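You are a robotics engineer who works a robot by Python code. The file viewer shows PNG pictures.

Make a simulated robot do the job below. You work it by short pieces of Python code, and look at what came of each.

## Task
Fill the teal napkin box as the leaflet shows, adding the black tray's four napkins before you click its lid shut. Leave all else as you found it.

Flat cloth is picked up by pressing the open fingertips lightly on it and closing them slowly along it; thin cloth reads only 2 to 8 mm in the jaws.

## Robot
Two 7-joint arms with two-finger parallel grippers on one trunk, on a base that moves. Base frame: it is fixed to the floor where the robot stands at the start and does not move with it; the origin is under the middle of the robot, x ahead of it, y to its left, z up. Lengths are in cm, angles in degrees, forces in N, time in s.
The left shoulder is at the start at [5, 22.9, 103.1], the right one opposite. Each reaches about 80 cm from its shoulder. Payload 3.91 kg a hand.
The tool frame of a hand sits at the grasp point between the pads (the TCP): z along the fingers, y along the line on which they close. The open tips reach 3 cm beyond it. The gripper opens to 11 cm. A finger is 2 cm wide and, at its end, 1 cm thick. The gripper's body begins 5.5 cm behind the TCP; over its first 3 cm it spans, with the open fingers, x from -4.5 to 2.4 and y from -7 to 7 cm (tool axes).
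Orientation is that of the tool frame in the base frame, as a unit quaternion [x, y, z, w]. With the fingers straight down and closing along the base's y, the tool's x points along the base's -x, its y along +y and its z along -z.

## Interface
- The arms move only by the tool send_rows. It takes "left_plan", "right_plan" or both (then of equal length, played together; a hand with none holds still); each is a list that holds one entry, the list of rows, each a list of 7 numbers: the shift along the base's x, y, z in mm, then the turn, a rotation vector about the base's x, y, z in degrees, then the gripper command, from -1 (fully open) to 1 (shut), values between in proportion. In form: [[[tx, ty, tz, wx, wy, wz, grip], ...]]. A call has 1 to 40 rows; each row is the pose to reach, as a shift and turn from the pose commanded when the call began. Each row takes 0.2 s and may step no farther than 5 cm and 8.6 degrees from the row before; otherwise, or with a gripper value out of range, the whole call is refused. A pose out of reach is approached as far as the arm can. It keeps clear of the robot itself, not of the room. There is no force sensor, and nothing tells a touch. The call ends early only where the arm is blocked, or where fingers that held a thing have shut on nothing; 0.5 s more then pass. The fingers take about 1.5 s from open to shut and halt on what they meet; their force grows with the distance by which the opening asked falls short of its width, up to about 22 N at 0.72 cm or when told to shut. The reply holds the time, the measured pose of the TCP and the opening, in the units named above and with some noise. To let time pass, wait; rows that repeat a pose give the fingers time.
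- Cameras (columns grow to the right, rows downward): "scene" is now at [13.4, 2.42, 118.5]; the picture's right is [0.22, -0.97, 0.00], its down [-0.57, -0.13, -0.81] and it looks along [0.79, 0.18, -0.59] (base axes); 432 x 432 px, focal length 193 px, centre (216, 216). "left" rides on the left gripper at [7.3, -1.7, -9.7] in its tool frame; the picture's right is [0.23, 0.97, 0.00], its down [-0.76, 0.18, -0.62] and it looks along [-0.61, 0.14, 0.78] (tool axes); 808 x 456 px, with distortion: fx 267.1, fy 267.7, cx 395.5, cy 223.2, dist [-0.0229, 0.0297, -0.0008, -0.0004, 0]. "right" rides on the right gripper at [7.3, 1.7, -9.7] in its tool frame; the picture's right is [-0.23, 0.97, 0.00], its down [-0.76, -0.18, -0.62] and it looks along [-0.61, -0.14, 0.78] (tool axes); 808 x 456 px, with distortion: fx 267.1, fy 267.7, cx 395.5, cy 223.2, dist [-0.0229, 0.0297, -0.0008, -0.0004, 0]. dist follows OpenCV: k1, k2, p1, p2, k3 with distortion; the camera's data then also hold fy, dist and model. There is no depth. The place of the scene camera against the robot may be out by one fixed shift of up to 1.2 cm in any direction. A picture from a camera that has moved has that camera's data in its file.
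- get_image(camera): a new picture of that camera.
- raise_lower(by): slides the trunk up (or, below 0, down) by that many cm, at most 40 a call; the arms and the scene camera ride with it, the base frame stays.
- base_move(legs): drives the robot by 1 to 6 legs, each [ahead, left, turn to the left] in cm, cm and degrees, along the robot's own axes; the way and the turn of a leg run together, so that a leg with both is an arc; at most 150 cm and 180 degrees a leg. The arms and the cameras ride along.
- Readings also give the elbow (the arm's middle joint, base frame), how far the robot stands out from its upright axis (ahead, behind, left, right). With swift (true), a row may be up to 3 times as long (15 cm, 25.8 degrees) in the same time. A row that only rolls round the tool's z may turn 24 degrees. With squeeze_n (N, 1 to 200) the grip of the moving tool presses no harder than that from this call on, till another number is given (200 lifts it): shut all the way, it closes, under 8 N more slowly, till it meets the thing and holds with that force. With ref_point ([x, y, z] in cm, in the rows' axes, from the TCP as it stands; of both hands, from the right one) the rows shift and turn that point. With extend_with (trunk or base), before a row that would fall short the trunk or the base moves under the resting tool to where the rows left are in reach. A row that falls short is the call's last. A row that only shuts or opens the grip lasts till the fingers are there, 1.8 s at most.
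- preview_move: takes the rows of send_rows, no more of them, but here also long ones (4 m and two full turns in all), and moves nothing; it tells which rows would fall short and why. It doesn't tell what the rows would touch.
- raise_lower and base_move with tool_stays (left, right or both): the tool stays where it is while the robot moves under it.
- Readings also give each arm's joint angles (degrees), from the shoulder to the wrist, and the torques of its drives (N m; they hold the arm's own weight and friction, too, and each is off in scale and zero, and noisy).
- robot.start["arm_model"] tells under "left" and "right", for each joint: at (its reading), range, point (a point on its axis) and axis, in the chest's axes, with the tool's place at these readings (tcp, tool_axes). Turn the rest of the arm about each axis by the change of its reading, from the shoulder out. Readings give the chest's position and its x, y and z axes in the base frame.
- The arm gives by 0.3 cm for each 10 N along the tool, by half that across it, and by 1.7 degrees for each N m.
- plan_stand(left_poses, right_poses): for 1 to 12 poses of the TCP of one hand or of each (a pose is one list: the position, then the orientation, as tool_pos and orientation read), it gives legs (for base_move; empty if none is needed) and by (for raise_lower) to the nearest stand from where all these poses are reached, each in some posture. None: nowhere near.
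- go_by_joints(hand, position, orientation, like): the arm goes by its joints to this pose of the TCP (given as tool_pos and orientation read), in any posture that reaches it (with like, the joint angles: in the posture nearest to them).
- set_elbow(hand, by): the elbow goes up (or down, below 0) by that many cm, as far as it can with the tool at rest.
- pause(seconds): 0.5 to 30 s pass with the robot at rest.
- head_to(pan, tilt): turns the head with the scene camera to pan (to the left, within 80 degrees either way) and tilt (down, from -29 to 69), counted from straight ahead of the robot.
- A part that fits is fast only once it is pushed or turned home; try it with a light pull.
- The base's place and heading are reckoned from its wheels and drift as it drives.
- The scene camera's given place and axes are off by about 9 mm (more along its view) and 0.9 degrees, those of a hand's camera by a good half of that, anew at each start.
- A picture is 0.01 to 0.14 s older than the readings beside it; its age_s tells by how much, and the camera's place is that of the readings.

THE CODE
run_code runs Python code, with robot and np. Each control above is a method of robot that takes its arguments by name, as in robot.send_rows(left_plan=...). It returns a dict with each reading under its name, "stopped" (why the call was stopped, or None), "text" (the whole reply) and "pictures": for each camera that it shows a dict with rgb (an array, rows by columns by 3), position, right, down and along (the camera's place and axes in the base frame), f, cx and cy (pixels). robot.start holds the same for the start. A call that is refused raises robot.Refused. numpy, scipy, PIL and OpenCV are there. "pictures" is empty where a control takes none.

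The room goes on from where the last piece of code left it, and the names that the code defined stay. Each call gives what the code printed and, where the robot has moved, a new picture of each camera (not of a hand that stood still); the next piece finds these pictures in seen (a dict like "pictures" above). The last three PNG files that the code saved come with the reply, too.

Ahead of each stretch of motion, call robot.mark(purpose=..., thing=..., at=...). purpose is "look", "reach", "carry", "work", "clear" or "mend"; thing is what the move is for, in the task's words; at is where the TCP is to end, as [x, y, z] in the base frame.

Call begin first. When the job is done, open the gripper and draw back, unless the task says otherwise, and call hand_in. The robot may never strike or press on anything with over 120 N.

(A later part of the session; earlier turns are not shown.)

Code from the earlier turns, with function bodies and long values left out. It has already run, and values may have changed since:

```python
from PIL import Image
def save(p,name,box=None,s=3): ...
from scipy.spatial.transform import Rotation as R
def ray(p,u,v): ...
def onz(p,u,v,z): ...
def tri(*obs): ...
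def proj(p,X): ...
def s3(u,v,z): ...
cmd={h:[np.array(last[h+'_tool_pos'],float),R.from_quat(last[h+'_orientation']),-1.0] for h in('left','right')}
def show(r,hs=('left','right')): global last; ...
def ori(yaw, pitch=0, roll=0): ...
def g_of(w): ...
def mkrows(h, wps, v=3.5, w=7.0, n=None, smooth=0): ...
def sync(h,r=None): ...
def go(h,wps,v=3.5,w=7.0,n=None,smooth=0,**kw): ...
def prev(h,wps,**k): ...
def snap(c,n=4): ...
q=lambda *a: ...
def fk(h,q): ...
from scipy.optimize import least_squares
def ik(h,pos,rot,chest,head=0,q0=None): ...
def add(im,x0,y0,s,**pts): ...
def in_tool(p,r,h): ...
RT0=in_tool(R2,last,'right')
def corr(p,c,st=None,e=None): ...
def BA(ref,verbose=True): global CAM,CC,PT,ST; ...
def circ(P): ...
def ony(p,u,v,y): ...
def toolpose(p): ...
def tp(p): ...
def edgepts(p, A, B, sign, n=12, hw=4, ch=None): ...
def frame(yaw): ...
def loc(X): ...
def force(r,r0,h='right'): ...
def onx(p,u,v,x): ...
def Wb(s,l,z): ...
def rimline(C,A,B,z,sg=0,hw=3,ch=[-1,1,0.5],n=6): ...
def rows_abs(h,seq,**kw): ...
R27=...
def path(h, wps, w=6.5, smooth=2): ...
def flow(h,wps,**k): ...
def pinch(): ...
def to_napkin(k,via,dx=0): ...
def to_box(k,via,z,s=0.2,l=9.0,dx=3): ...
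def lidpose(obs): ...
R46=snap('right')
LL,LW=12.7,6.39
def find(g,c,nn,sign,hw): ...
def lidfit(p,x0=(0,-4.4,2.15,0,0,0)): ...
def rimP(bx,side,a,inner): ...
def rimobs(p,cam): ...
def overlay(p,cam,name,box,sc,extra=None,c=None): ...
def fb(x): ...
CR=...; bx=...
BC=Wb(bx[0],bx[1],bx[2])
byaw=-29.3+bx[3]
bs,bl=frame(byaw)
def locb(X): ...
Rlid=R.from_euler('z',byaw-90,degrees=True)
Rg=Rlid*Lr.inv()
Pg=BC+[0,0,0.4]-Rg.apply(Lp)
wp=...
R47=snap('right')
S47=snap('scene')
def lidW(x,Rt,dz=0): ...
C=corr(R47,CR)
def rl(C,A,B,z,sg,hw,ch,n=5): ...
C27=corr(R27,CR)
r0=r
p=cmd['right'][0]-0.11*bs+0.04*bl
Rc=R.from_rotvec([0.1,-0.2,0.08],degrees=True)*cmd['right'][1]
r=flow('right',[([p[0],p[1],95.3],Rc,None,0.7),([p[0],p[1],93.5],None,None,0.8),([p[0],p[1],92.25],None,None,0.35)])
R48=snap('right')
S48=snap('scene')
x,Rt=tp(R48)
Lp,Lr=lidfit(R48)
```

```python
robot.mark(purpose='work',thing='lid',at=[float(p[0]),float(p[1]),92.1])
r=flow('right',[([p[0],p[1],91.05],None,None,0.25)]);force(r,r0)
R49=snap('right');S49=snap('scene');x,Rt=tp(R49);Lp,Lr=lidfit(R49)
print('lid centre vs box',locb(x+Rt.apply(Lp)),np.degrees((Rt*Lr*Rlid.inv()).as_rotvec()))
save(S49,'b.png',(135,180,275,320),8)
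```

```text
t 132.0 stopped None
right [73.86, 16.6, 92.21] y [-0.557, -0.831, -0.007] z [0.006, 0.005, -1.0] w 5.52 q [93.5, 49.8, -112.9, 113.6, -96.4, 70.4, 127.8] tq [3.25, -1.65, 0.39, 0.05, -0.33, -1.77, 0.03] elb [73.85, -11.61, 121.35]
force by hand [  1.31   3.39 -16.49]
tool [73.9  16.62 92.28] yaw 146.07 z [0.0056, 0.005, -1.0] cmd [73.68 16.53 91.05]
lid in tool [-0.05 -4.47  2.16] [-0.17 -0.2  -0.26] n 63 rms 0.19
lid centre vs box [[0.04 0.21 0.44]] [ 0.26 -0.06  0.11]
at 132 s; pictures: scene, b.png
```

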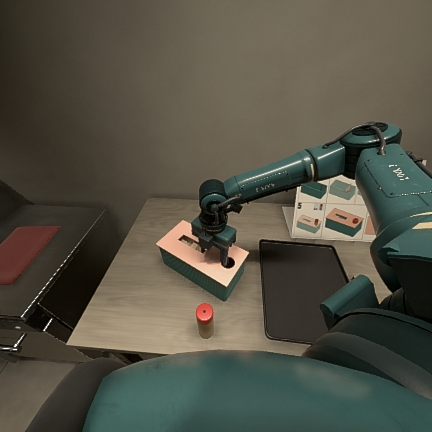

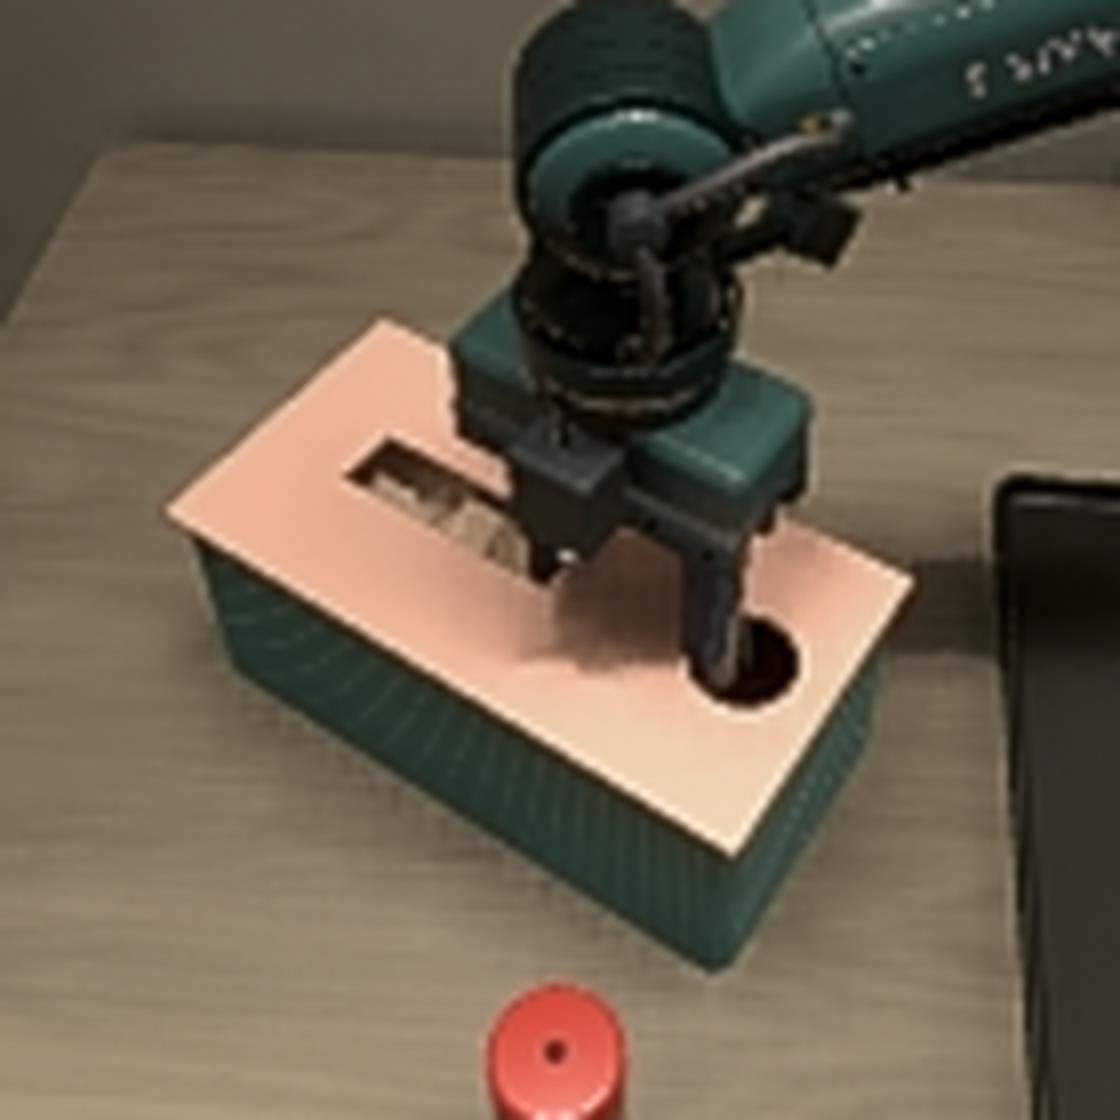

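```python
r1=r
r=flow('right',[([p[0]+0.03,p[1]+0.05,92.1],None,None,0.5),([p[0]+0.03,p[1]+0.05,92.75],None,None,0.25)]);force(r,r0)
R50=snap('right');S50=snap('scene');x,Rt=tp(R50);Lp,Lr=lidfit(R50)
print('lid centre vs box',locb(x+Rt.apply(Lp)),np.degrees((Rt*Lr*Rlid.inv()).as_rotvec()))
def bright(p,box,s,g=0.5):
    return np.array(Image.fromarray((255*(p['rgb']/255)**g).astype(np.uint8)).crop(box).resize(((box[2]-box[0])*s,(box[3]-box[1])*s),Image.LANCZOS))
Image.fromarray(np.vstack([bright(q_,(170,175,360,255),6) for q_ in(R48,R49,R50)])).save('a.png')
Image.fromarray(np.vstack([bright(q_,(100,0,540,125),3,0.7) for q_ in(R48,R49,R50)])).save('b.png')
Image.fromarray(np.hstack([bright(q_,(195,255,255,315),8,0.7) for q_ in(S48,S49,S50)])).save('c.png')
```

```text
t 133.4 stopped None
right [73.91, 16.6, 92.68] y [-0.559, -0.829, 0.002] z [-0.002, -0.001, -1.0] w 5.49 q [94.0, 50.1, -112.3, 113.9, -95.5, 71.4, 127.6] tq [9.64, -0.85, 5.89, 1.0, -0.14, -0.33, -0.04] elb [73.69, -11.83, 121.38]
force by hand [-0.45 -0.91  5.68]
tool [73.91 16.56 92.73] yaw 146.11 z [-0.0015, -0.0011, -1.0] cmd [73.71 16.58 92.75]
lid in tool [-0.07 -3.95  2.44] [ 2.56 -0.16 -0.07] n 60 rms 0.47
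lid centre vs box [[ 0.05 -0.36  0.58]] [ 2.15 -1.21 -0.04]
at 133 s; pictures: scene, right, a.png, b.png, c.png
```

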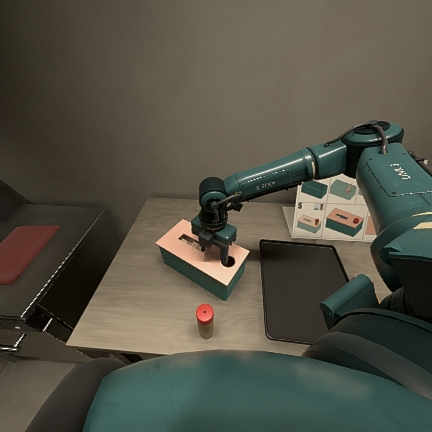

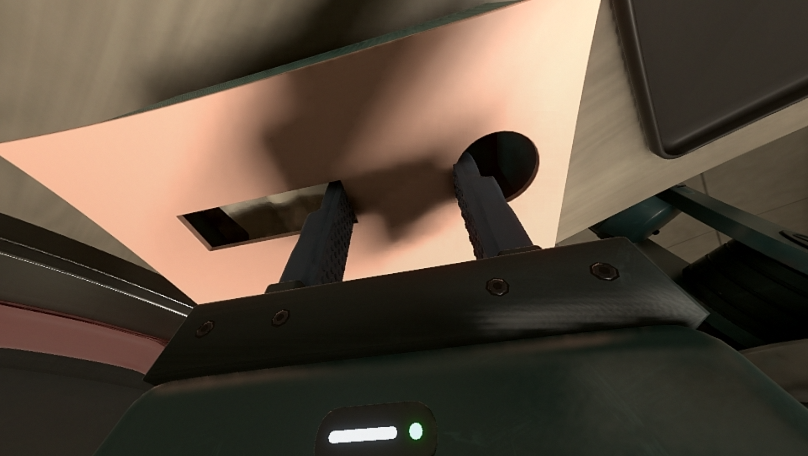

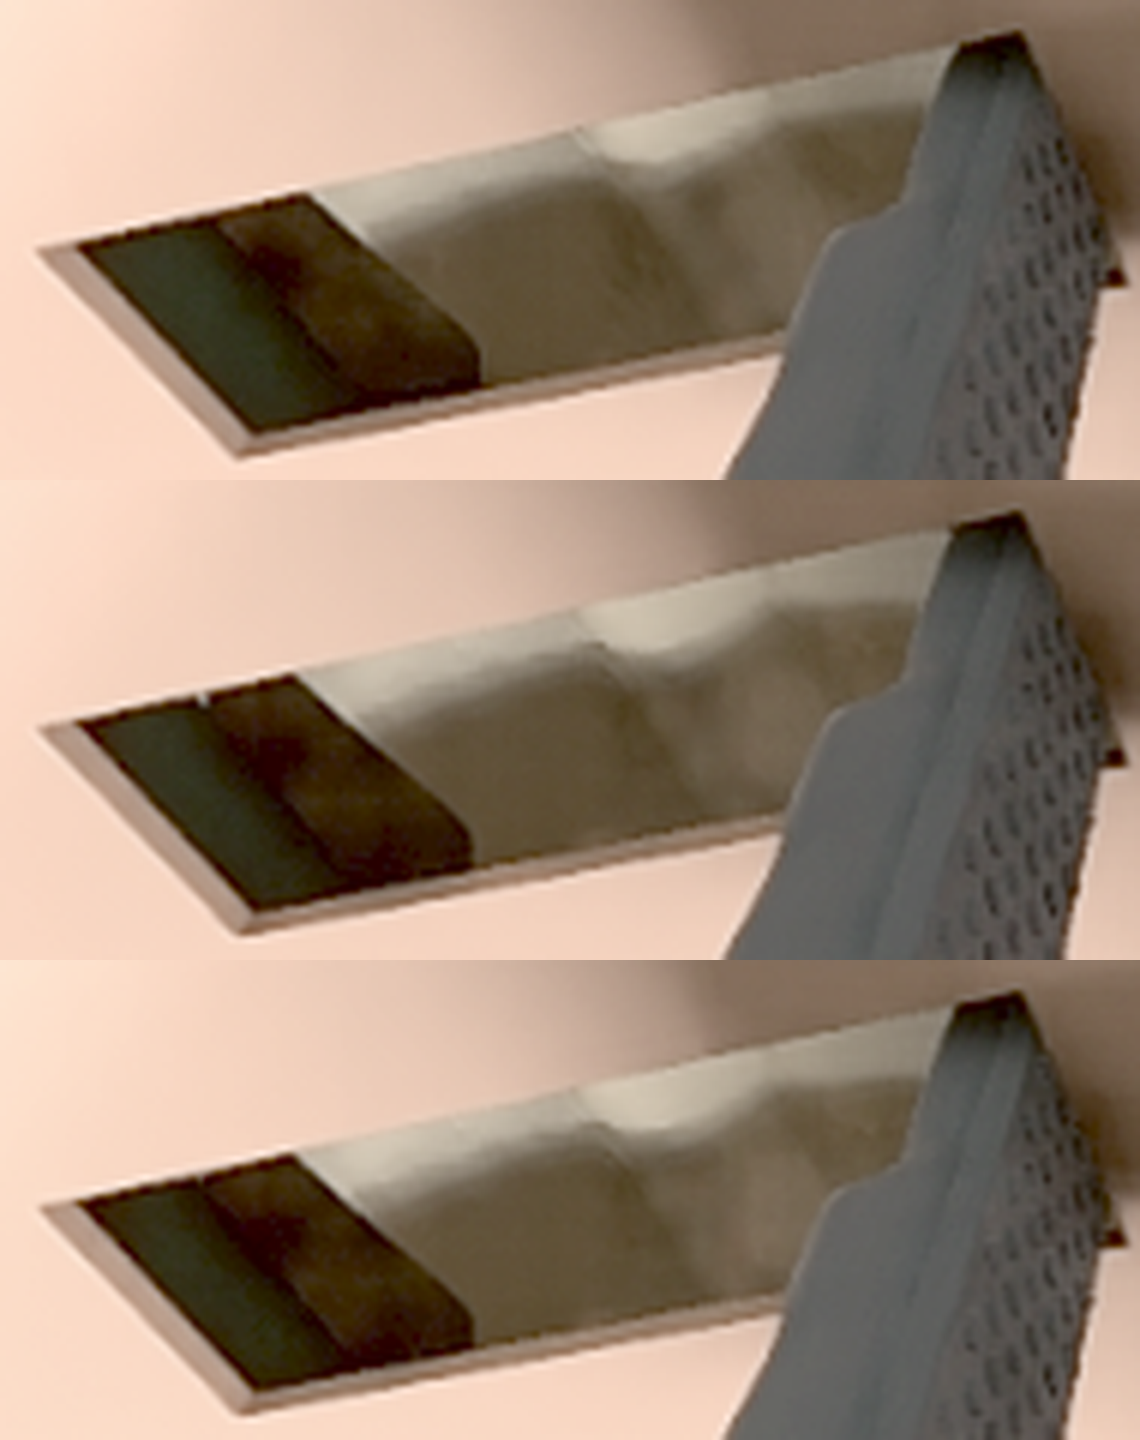

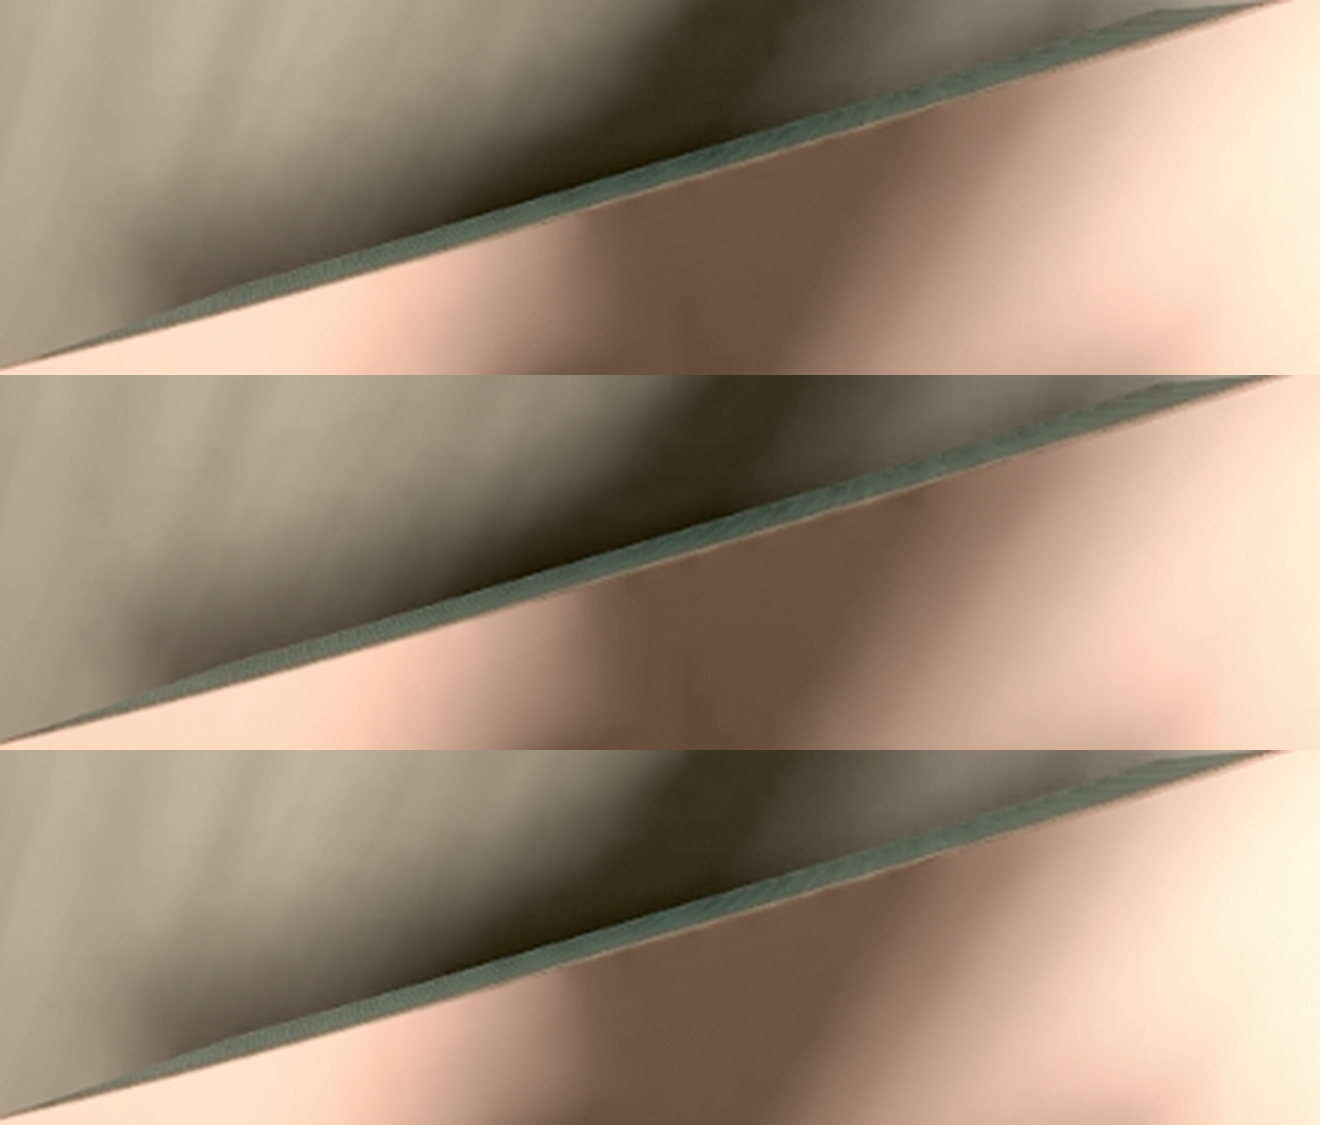

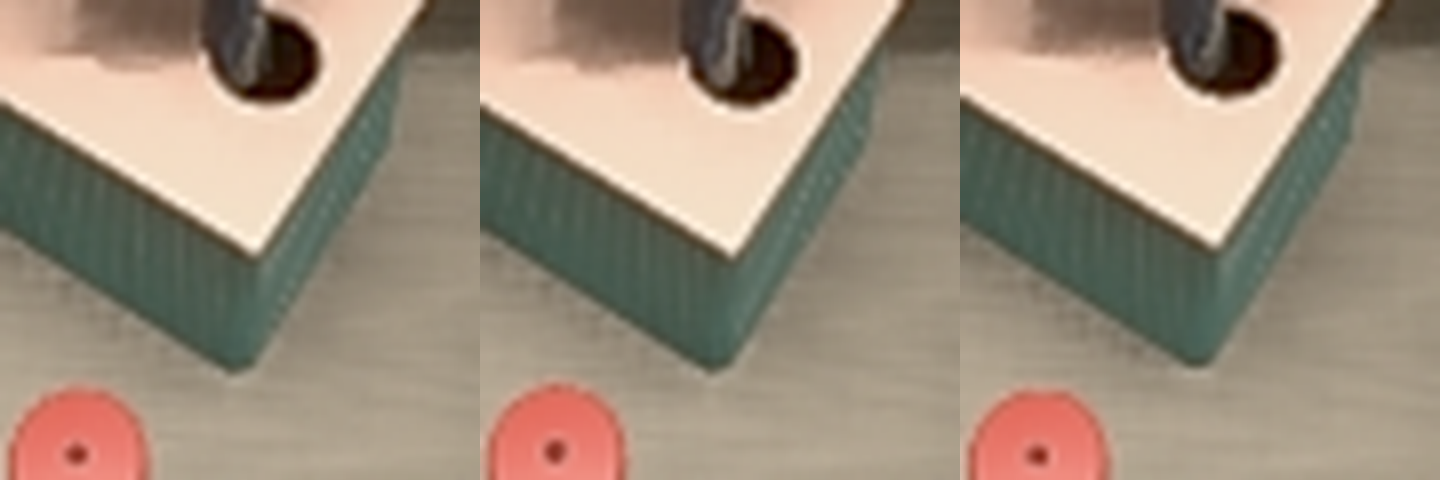

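```python
p=cmd['right'][0].copy()
r=flow('right',[([p[0],p[1],92.0],None,None,0.25)]);force(r,r0)
robot.mark(purpose='clear',thing='lid',at=[float(p[0]),float(p[1]),97])
r=go('right',[(None,None,g_of(7.3))]);R51=snap('right');tp(R51)
print(PT['cap']);TC=PT['cap'].copy()
robot.mark(purpose='reach',thing='red-capped tube',at=[float(TC[0]),float(TC[1]),93.4])
r=flow('right',[(p+[0,0,1.5],None,None,0.8),([p[0]-0.5,p[1],97],None,None,1.4),([68,17.2,100.5],ori(-200),None,2.2),([TC[0]+1,TC[1],100.3],ori(-180),None,2.2),([TC[0]-0.1,TC[1],98.5],None,None,0.9)])
R52=snap('right');S52=snap('scene');x,Rt=tp(R52);save(R52,'a.png',(250,50,550,300),4);save(S52,'b.png',(135,200,275,360),7)
```

```text
t 134.3 stopped None
right [73.91, 16.61, 92.29] y [-0.557, -0.831, -0.005] z [0.005, 0.003, -1.0] w 5.49 q [93.4, 50.1, -112.6, 113.8, -96.5, 70.7, 127.8] tq [7.27, -0.99, 4.26, 0.43, -0.29, -0.67, -0.06] elb [74.02, -11.68, 121.55]
force by hand [ 0.68  0.62 -2.2 ]
t 134.9 stopped None
right [73.94, 16.51, 92.08] y [-0.557, -0.831, -0.005] z [0.005, 0.003, -1.0] w 7.29 q [93.3, 50.1, -112.6, 113.8, -96.6, 70.6, 127.8] tq [7.42, -0.89, 4.2, 1.24, -0.01, -0.18, -0.07] elb [73.45, -11.75, 121.18]
tool [73.8  16.5  92.14] yaw 146.18 z [0.0028, 0.0049, -1.0] cmd [73.71 16.58 92.  ]
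[57.21 18.53 92.16]
t 138.4 stopped None
right [57.23, 18.52, 98.75] y [0.004, -1.0, 0.002] z [-0.002, -0.002, -1.0] w 7.29 q [100.1, 36.5, -107.2, 138.9, -93.0, 76.7, 130.7] tq [6.92, -1.06, 3.44, 0.47, -0.04, -0.15, -0.02] elb [74.83, -4.72, 124.61]
tool [57.24 18.52 98.67] yaw -179.82 z [-0.0006, -0.0011, -1.0] cmd [57.11 18.53 98.5 ]
at 138 s; pictures: scene, right, a.png, b.png
```

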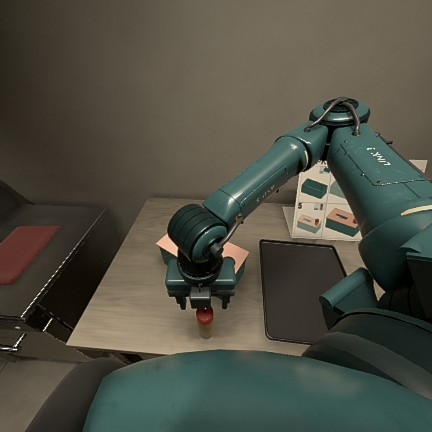

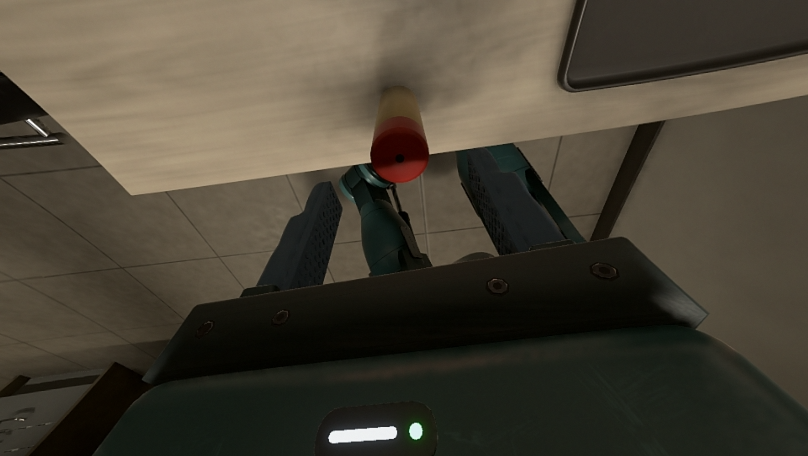

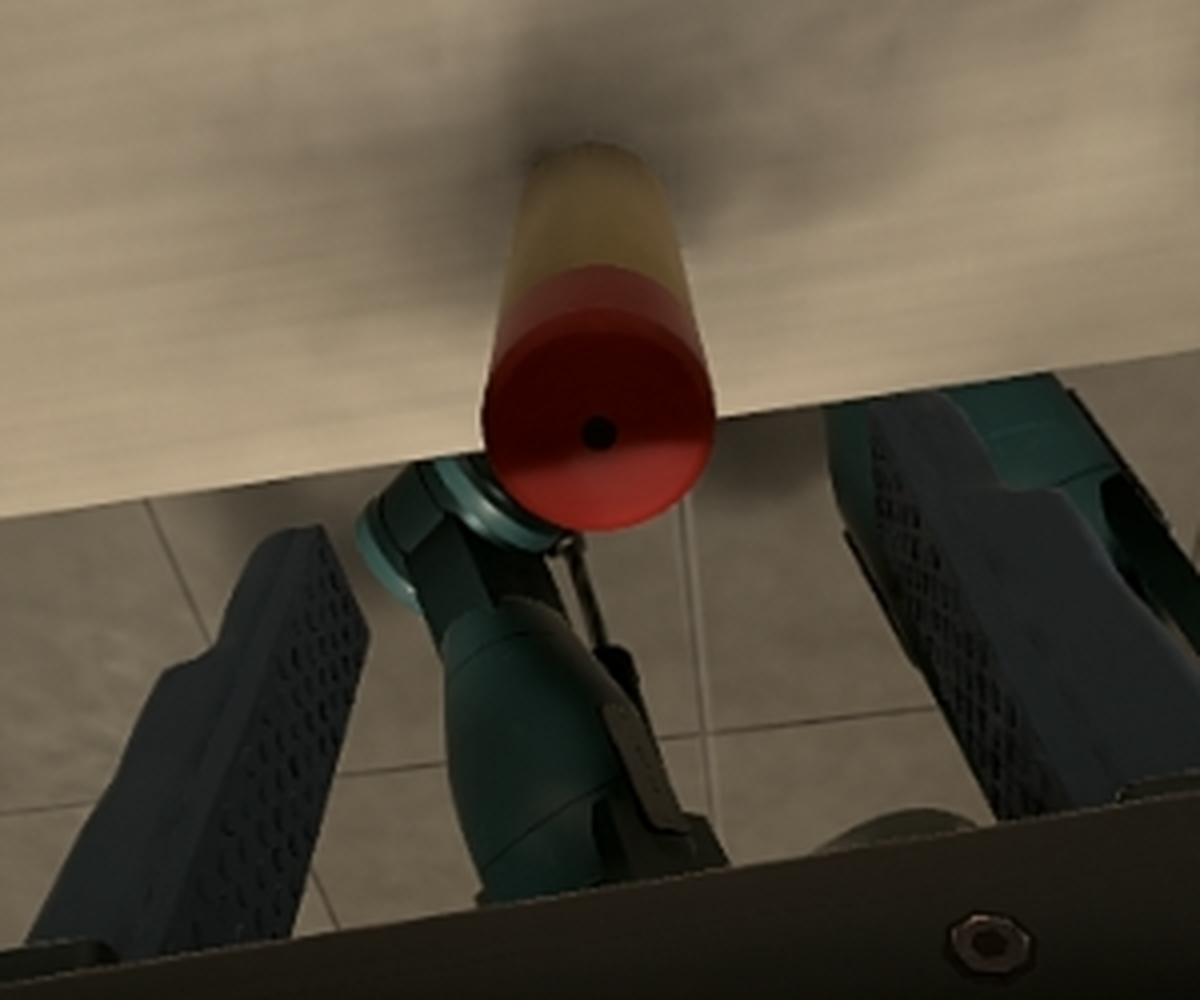

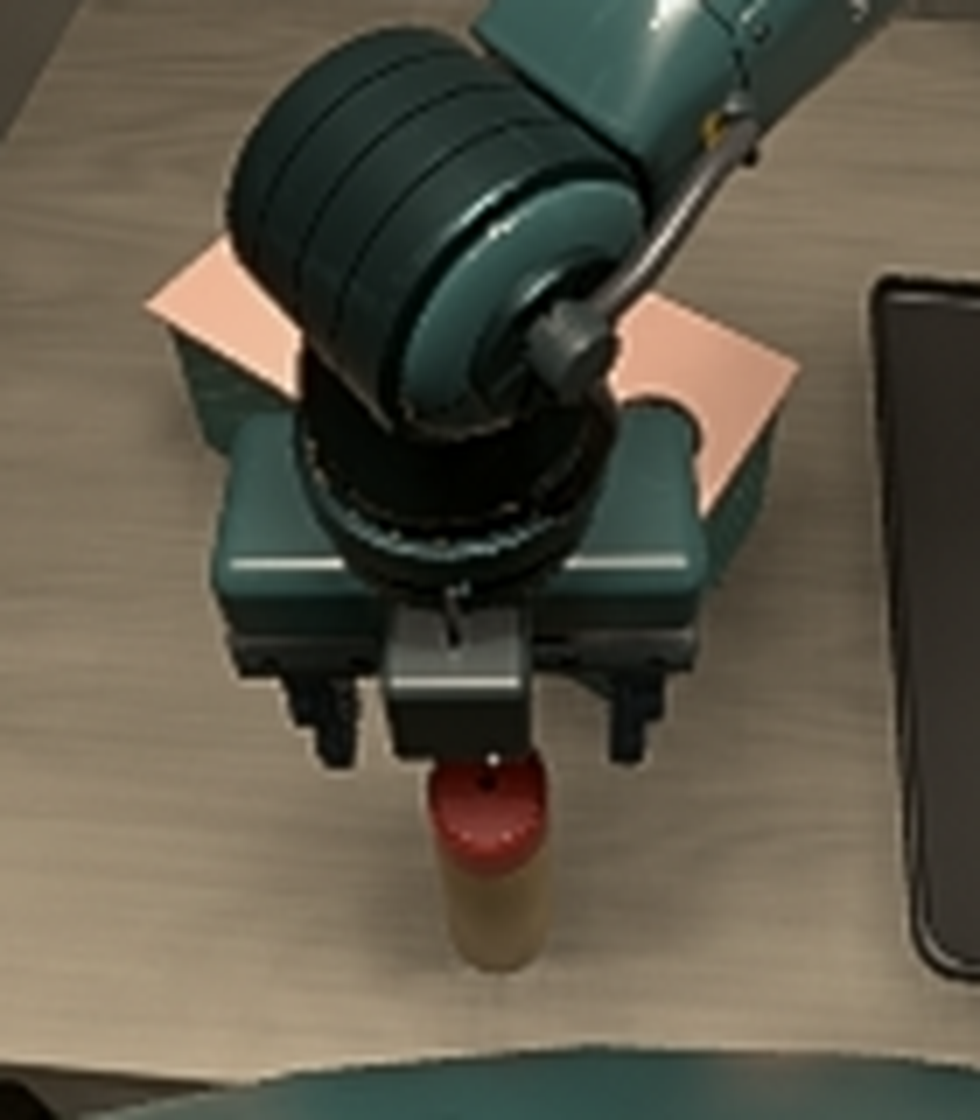

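```python
C=corr(R52,CR)
TC,e=tri((C,250+599/4,50+434/4),(CAM['S6'],140+62.5,175+115.6),(CAM['S2'],574/8,155+921/8),(corr(S47,CC['scene']),135+556/8,180+1055/8));print(TC,e,onz(C,250+599/4,50+434/4,TC[2]))
print('cap',circ(np.array([onz(C,250+u/4,50+v/4,TC[2]-0.15) for u,v in[(481,425),(510,490),(600,532),(690,490),(717,415)]])))
print('foot',circ(np.array([onz(C,250+u/4,50+v/4,80.1) for u,v in[(524,190),(550,153),(595,140),(640,155),(668,200)]])))
Lp,Lr=lidfit(R51);x1,Rt1=toolpose(R51);print('hole',x1+Rt1.apply(Lp+Lr.apply([9.27,0,0])),BC-9.27*bl)
```

```text
[57.11 18.53 92.34] [0.05, 0.02, 0.03, 0.01] [57.09 18.57 92.34]
cap (array([57.13, 18.55]), np.float64(1.9033899063479398))
foot (array([57.08, 18.53]), np.float64(1.9087793530379007))
lid in tool [-0.05 -4.45  2.06] [-0.19 -0.2  -0.26] n 61 rms 0.31
hole [71.12 12.52 90.09] [71.06 12.51 89.71]
at 138 s; pictures: none, as the robot has not moved
```

```python
r=flow('right',[([57.0,18.55,95.5],None,g_of(6.2),1.3),([56.98,18.55,93.35],None,g_of(5.6),0.7)])
R53=snap('right');x,Rt=tp(R53)
r0=go('right',[(None,None,1)]);R54=snap('right');S54=snap('scene');xg,Rtg=tp(R54);save(R54,'a.png',(250,50,550,300),4);save(S54,'b.png',(135,200,275,360),7)
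```

```text
t 140.0 stopped None
right [57.15, 18.62, 93.52] y [0.004, -1.0, 0.002] z [0.0, -0.002, -1.0] w 5.77 q [93.8, 34.5, -113.6, 136.6, -103.8, 73.2, 132.8] tq [6.64, -1.25, 3.49, 1.39, 0.03, -0.08, -0.06] elb [75.22, -3.58, 121.52]
tool [57.04 18.61 93.36] yaw -179.87 z [0.0027, -0.0023, -1.0] cmd [56.98 18.55 93.35]
t 141.1 stopped None
right [57.15, 18.62, 93.52] y [0.004, -1.0, 0.002] z [0.0, -0.002, -1.0] w 3.71 q [93.8, 34.4, -113.6, 136.6, -103.8, 73.2, 132.8] tq [6.97, -1.06, 3.63, 1.81, 0.01, -0.05, -0.08] elb [75.22, -3.58, 121.52]
tool [57.03 18.62 93.36] yaw -179.86 z [0.0028, -0.0022, -1.0] cmd [56.98 18.55 93.35]
at 141 s; pictures: scene, right, a.png, b.png
```

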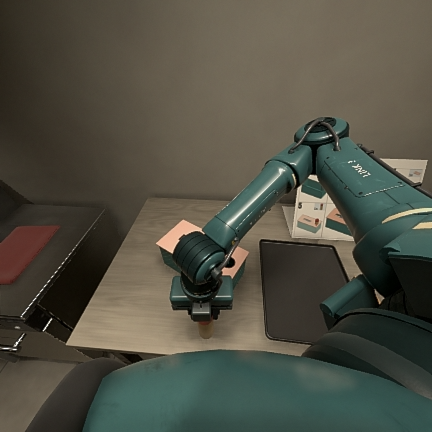

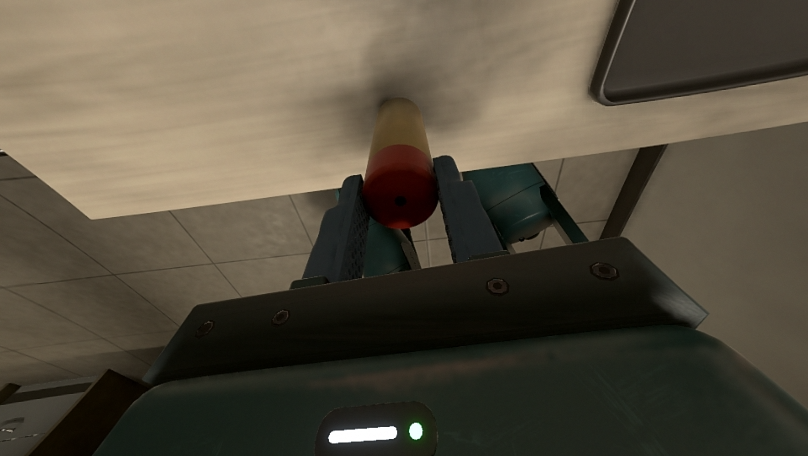

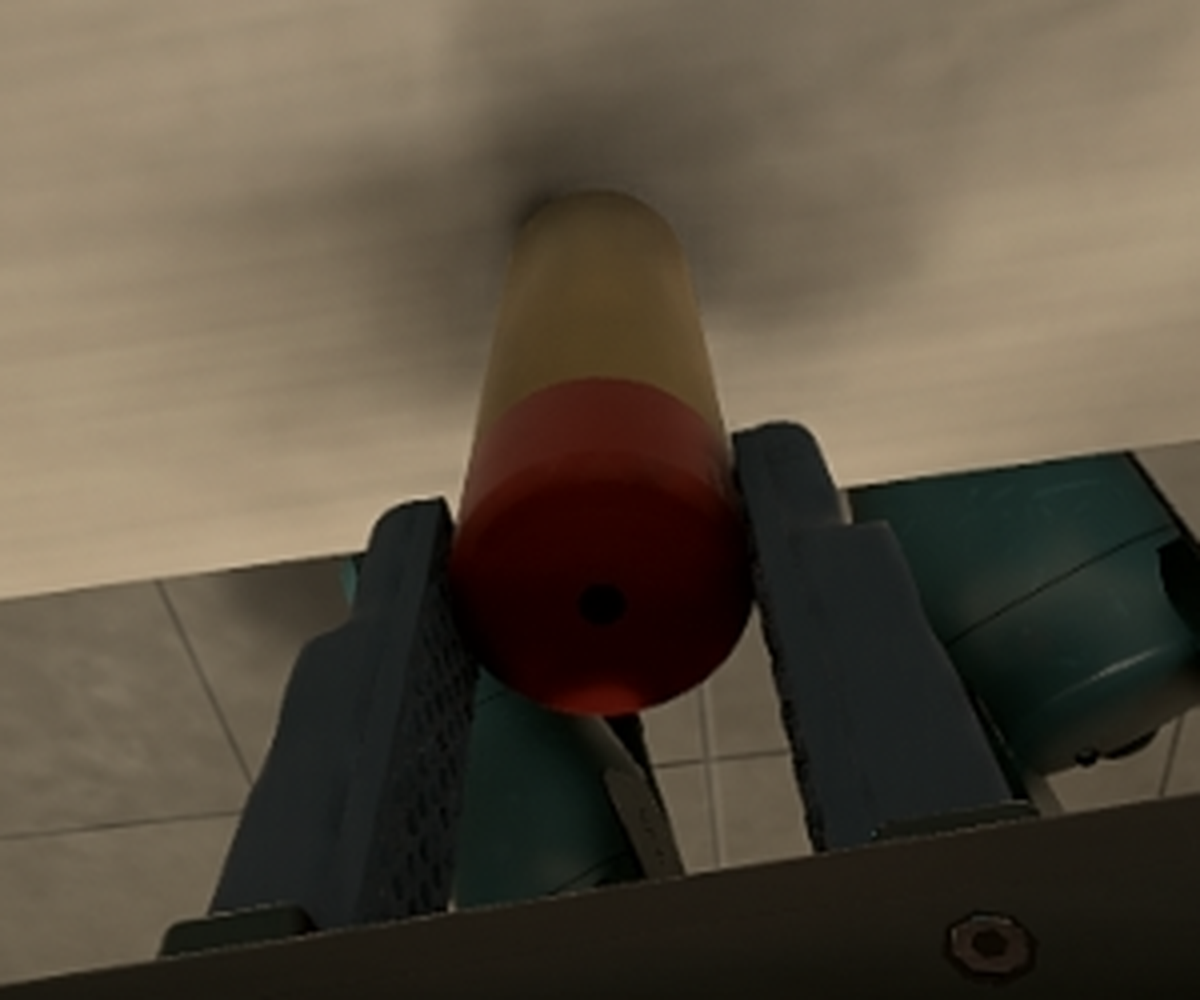

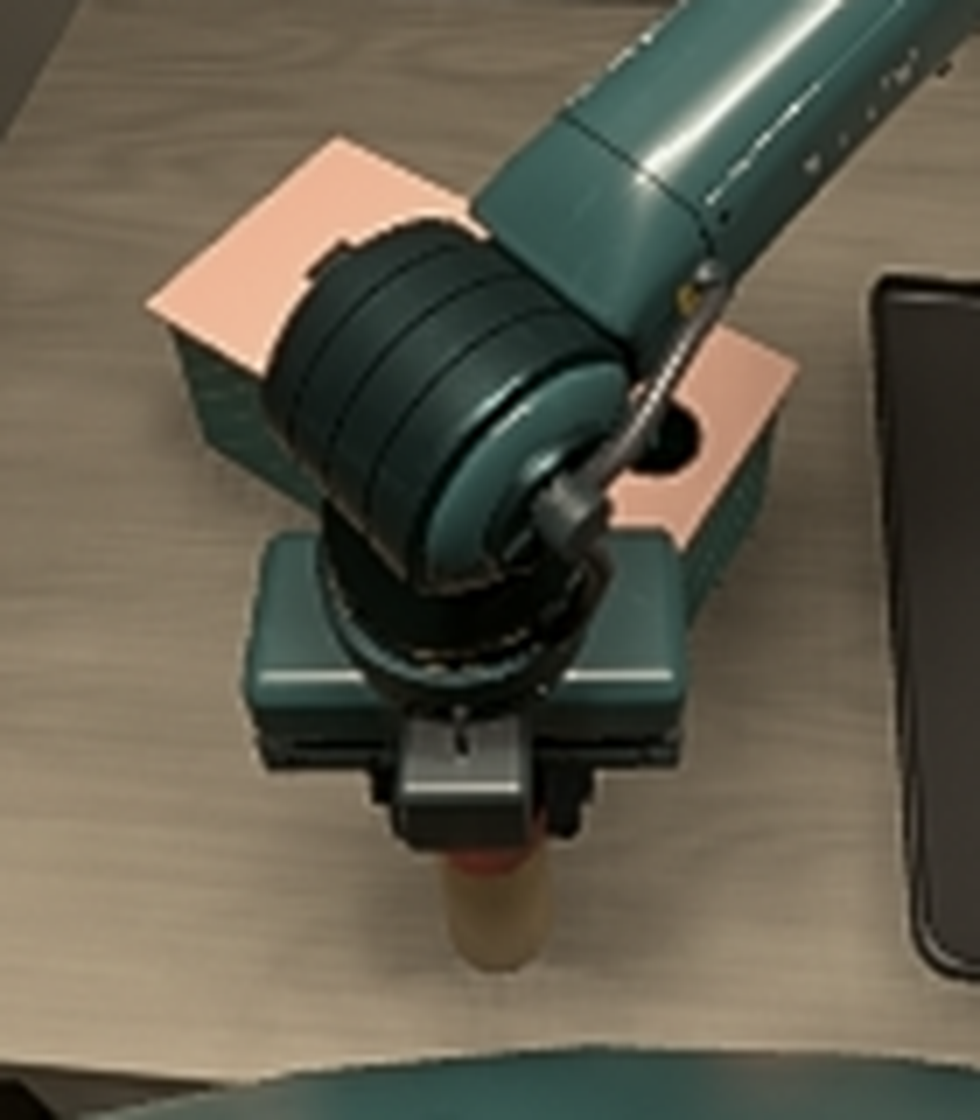

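```python
robot.mark(purpose='carry',thing='red-capped tube',at=[71.1,12.5,93.8])
r=flow('right',[([56.98,18.55,95.5],None,None,0.8),([58,18.1,104],None,None,1.8),([61,16.8,106.5],None,None,1.8),([70,12.9,106.2],None,None,1.8),([71.0,12.5,105.4],None,None,0.7),([71.0,12.5,104.1],None,None,0.6)])
R55=snap('right');S55=snap('scene');x,Rt=tp(R55);save(R55,'a.png',(340,60,460,180),9);save(S55,'b.png',(170,200,275,310),9)
```

```text
t 145.5 stopped None
right [71.13, 12.51, 104.24] y [0.004, -1.0, 0.002] z [0.0, -0.002, -1.0] w 3.71 q [106.2, 61.0, -103.6, 126.3, -83.4, 86.0, 93.4] tq [6.61, -1.81, 4.16, -0.74, -0.01, -0.12, -0.01] elb [71.08, -17.65, 124.9]
tool [ 71.11  12.52 104.09] yaw -179.84 z [0.0004, -0.0027, -1.0] cmd [ 71.   12.5 104.1]
at 146 s; pictures: scene, right, a.png, b.png
```

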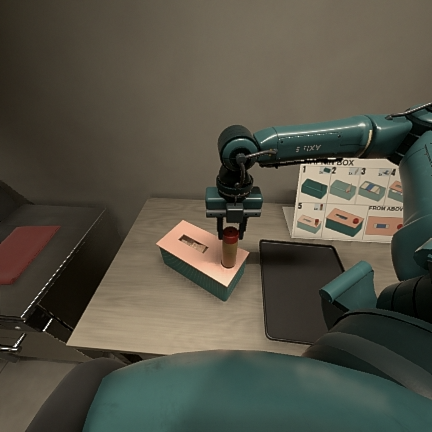

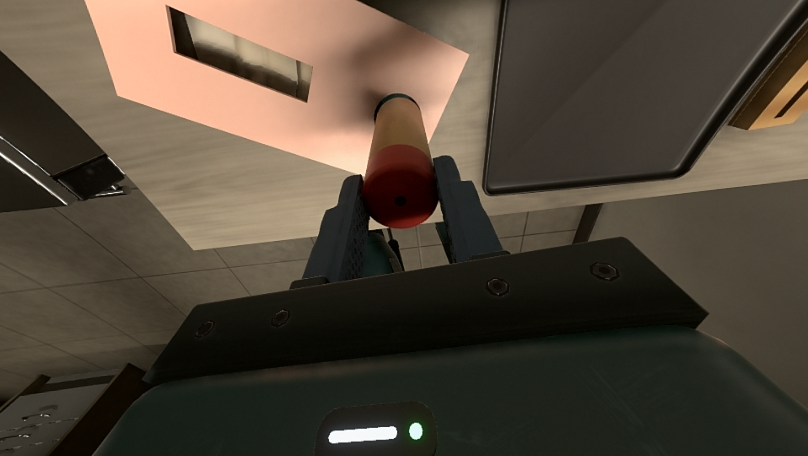

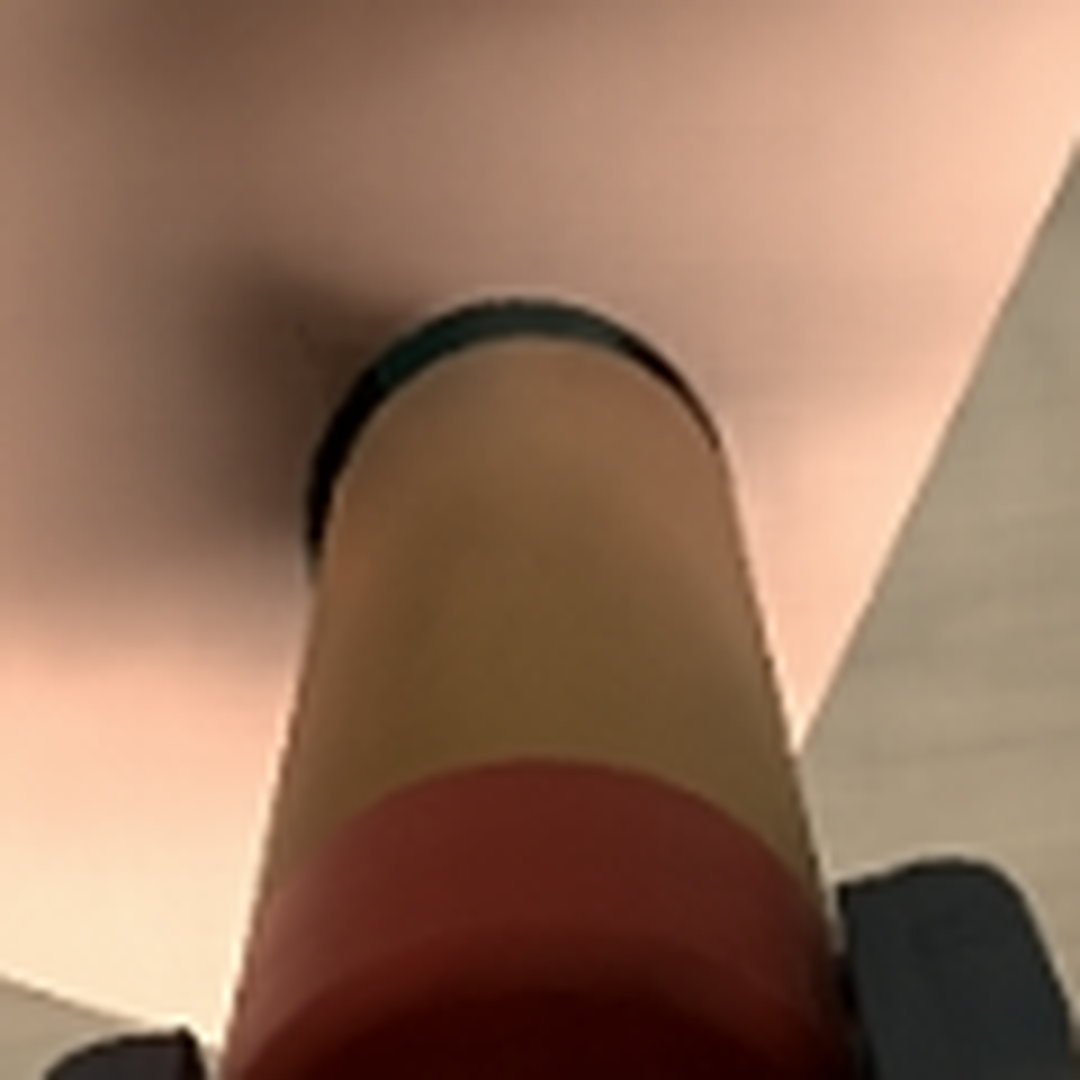

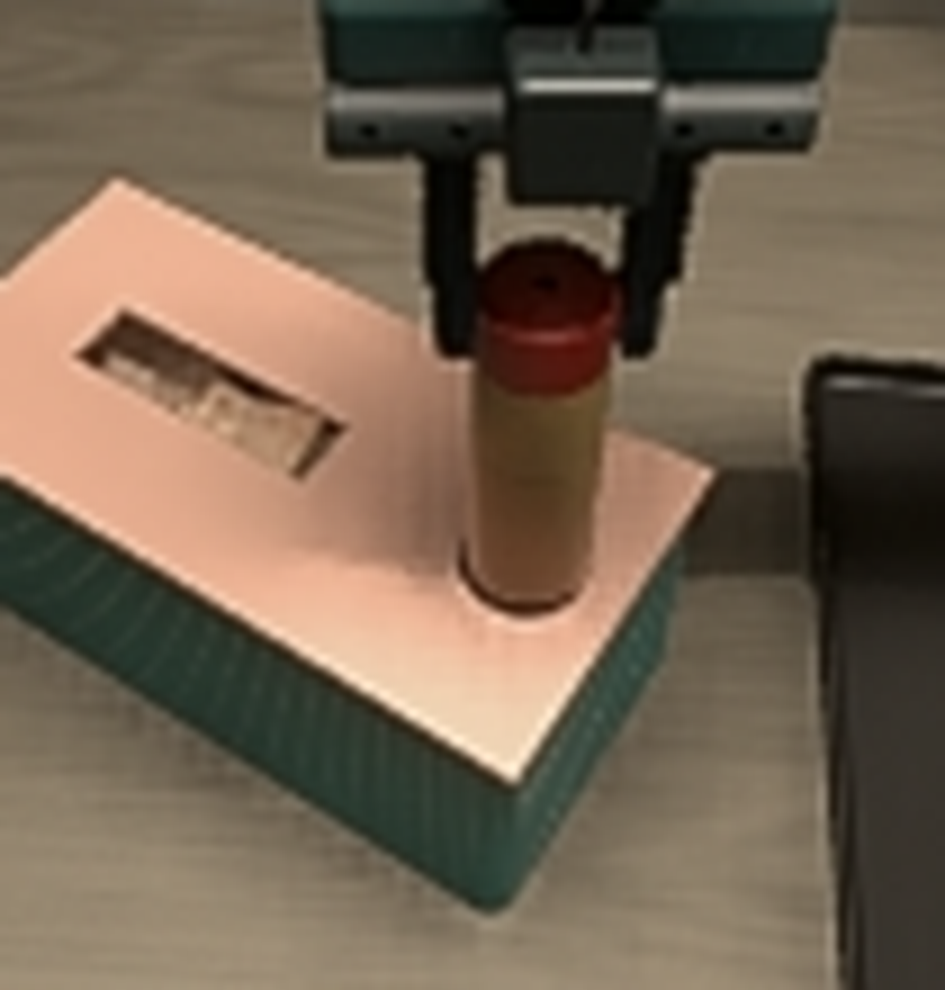

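```python
C=corr(R55,CR)
def circr(P,rr): return least_squares(lambda c:np.linalg.norm(P[:,:2]-c,axis=1)-rr,[71.1,12.5]).x
H=np.array([onz(C,340+u/9,60+v/9,90.1) for u,v in[(306,520),(322,440),(380,357),(450,310),(520,298),(600,318),(670,370),(718,440)]])
F=np.array([onz(C,340+u/9,60+v/9,x[2]-13.2) for u,v in[(335,490),(380,405),(450,350),(530,335),(600,345),(670,388),(715,450)]])
print('hole',circ(H),circr(H,2.07),'foot',circ(F),circr(F,1.88),'top',onz(C,250+602/4,50+604/4,x[2]-1.05))
```

```text
hole (array([71.13, 12.61]), np.float64(2.0360659988279237)) [71.08 12.61] foot (array([71.14, 12.49]), np.float64(1.9030445306757726)) [71.16 12.48] top [ 71.22  12.56 103.04]
at 146 s; pictures: none, as the robot has not moved
```

```python
r0=r;p=cmd['right'][0]+[-0.04,0.11,0]
r=flow('right',[([p[0],p[1],103.8],None,None,0.3),([p[0],p[1],102.6],None,None,0.4)]);F=force(r,r0)
R56=snap('right');x,Rt=tp(R56);save(R56,'a.png',(340,60,460,180),6)
if F[2]>-5 and x[2]<102.95:
    r=flow('right',[([p[0],p[1],95.5],None,None,1.2),([p[0]-0.03,p[1]-0.03,93.55],None,None,0.4)]);F=force(r,r0)
R57=snap('right');S57=snap('scene');x,Rt=tp(R57);save(R57,'c.png',(250,50,550,300),4);save(S57,'b.png',(170,200,275,310),9)
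```

```text
t 146.8 stopped None
right [71.11, 12.75, 102.74] y [0.002, -1.0, 0.002] z [0.002, -0.002, -1.0] w 3.71 q [104.4, 60.5, -104.5, 126.4, -85.6, 84.5, 94.0] tq [6.39, -2.16, 4.21, -1.1, 0.21, -0.22, -0.09] elb [70.91, -17.27, 124.69]
force by hand [ 0.37  1.33 -1.05]
tool [ 71.08  12.64 102.74] yaw -179.81 z [0.0028, -0.0027, -1.0] cmd [ 70.96  12.61 102.6 ]
t 149.4 stopped None
right [71.02, 12.64, 93.83] y [0.004, -1.0, 0.002] z [0.0, -0.002, -1.0] w 3.74 q [94.4, 58.7, -111.5, 124.2, -98.2, 74.2, 95.4] tq [5.66, -1.46, 3.18, 0.23, -0.25, -0.22, 0.02] elb [71.94, -16.17, 121.32]
force by hand [-1.86 -1.43 -1.16]
tool [71.08 12.48 93.78] yaw -179.74 z [0.0006, -0.0034, -1.0] cmd [70.93 12.58 93.55]
at 149 s; pictures: scene, right, a.png, c.png, b.png
```

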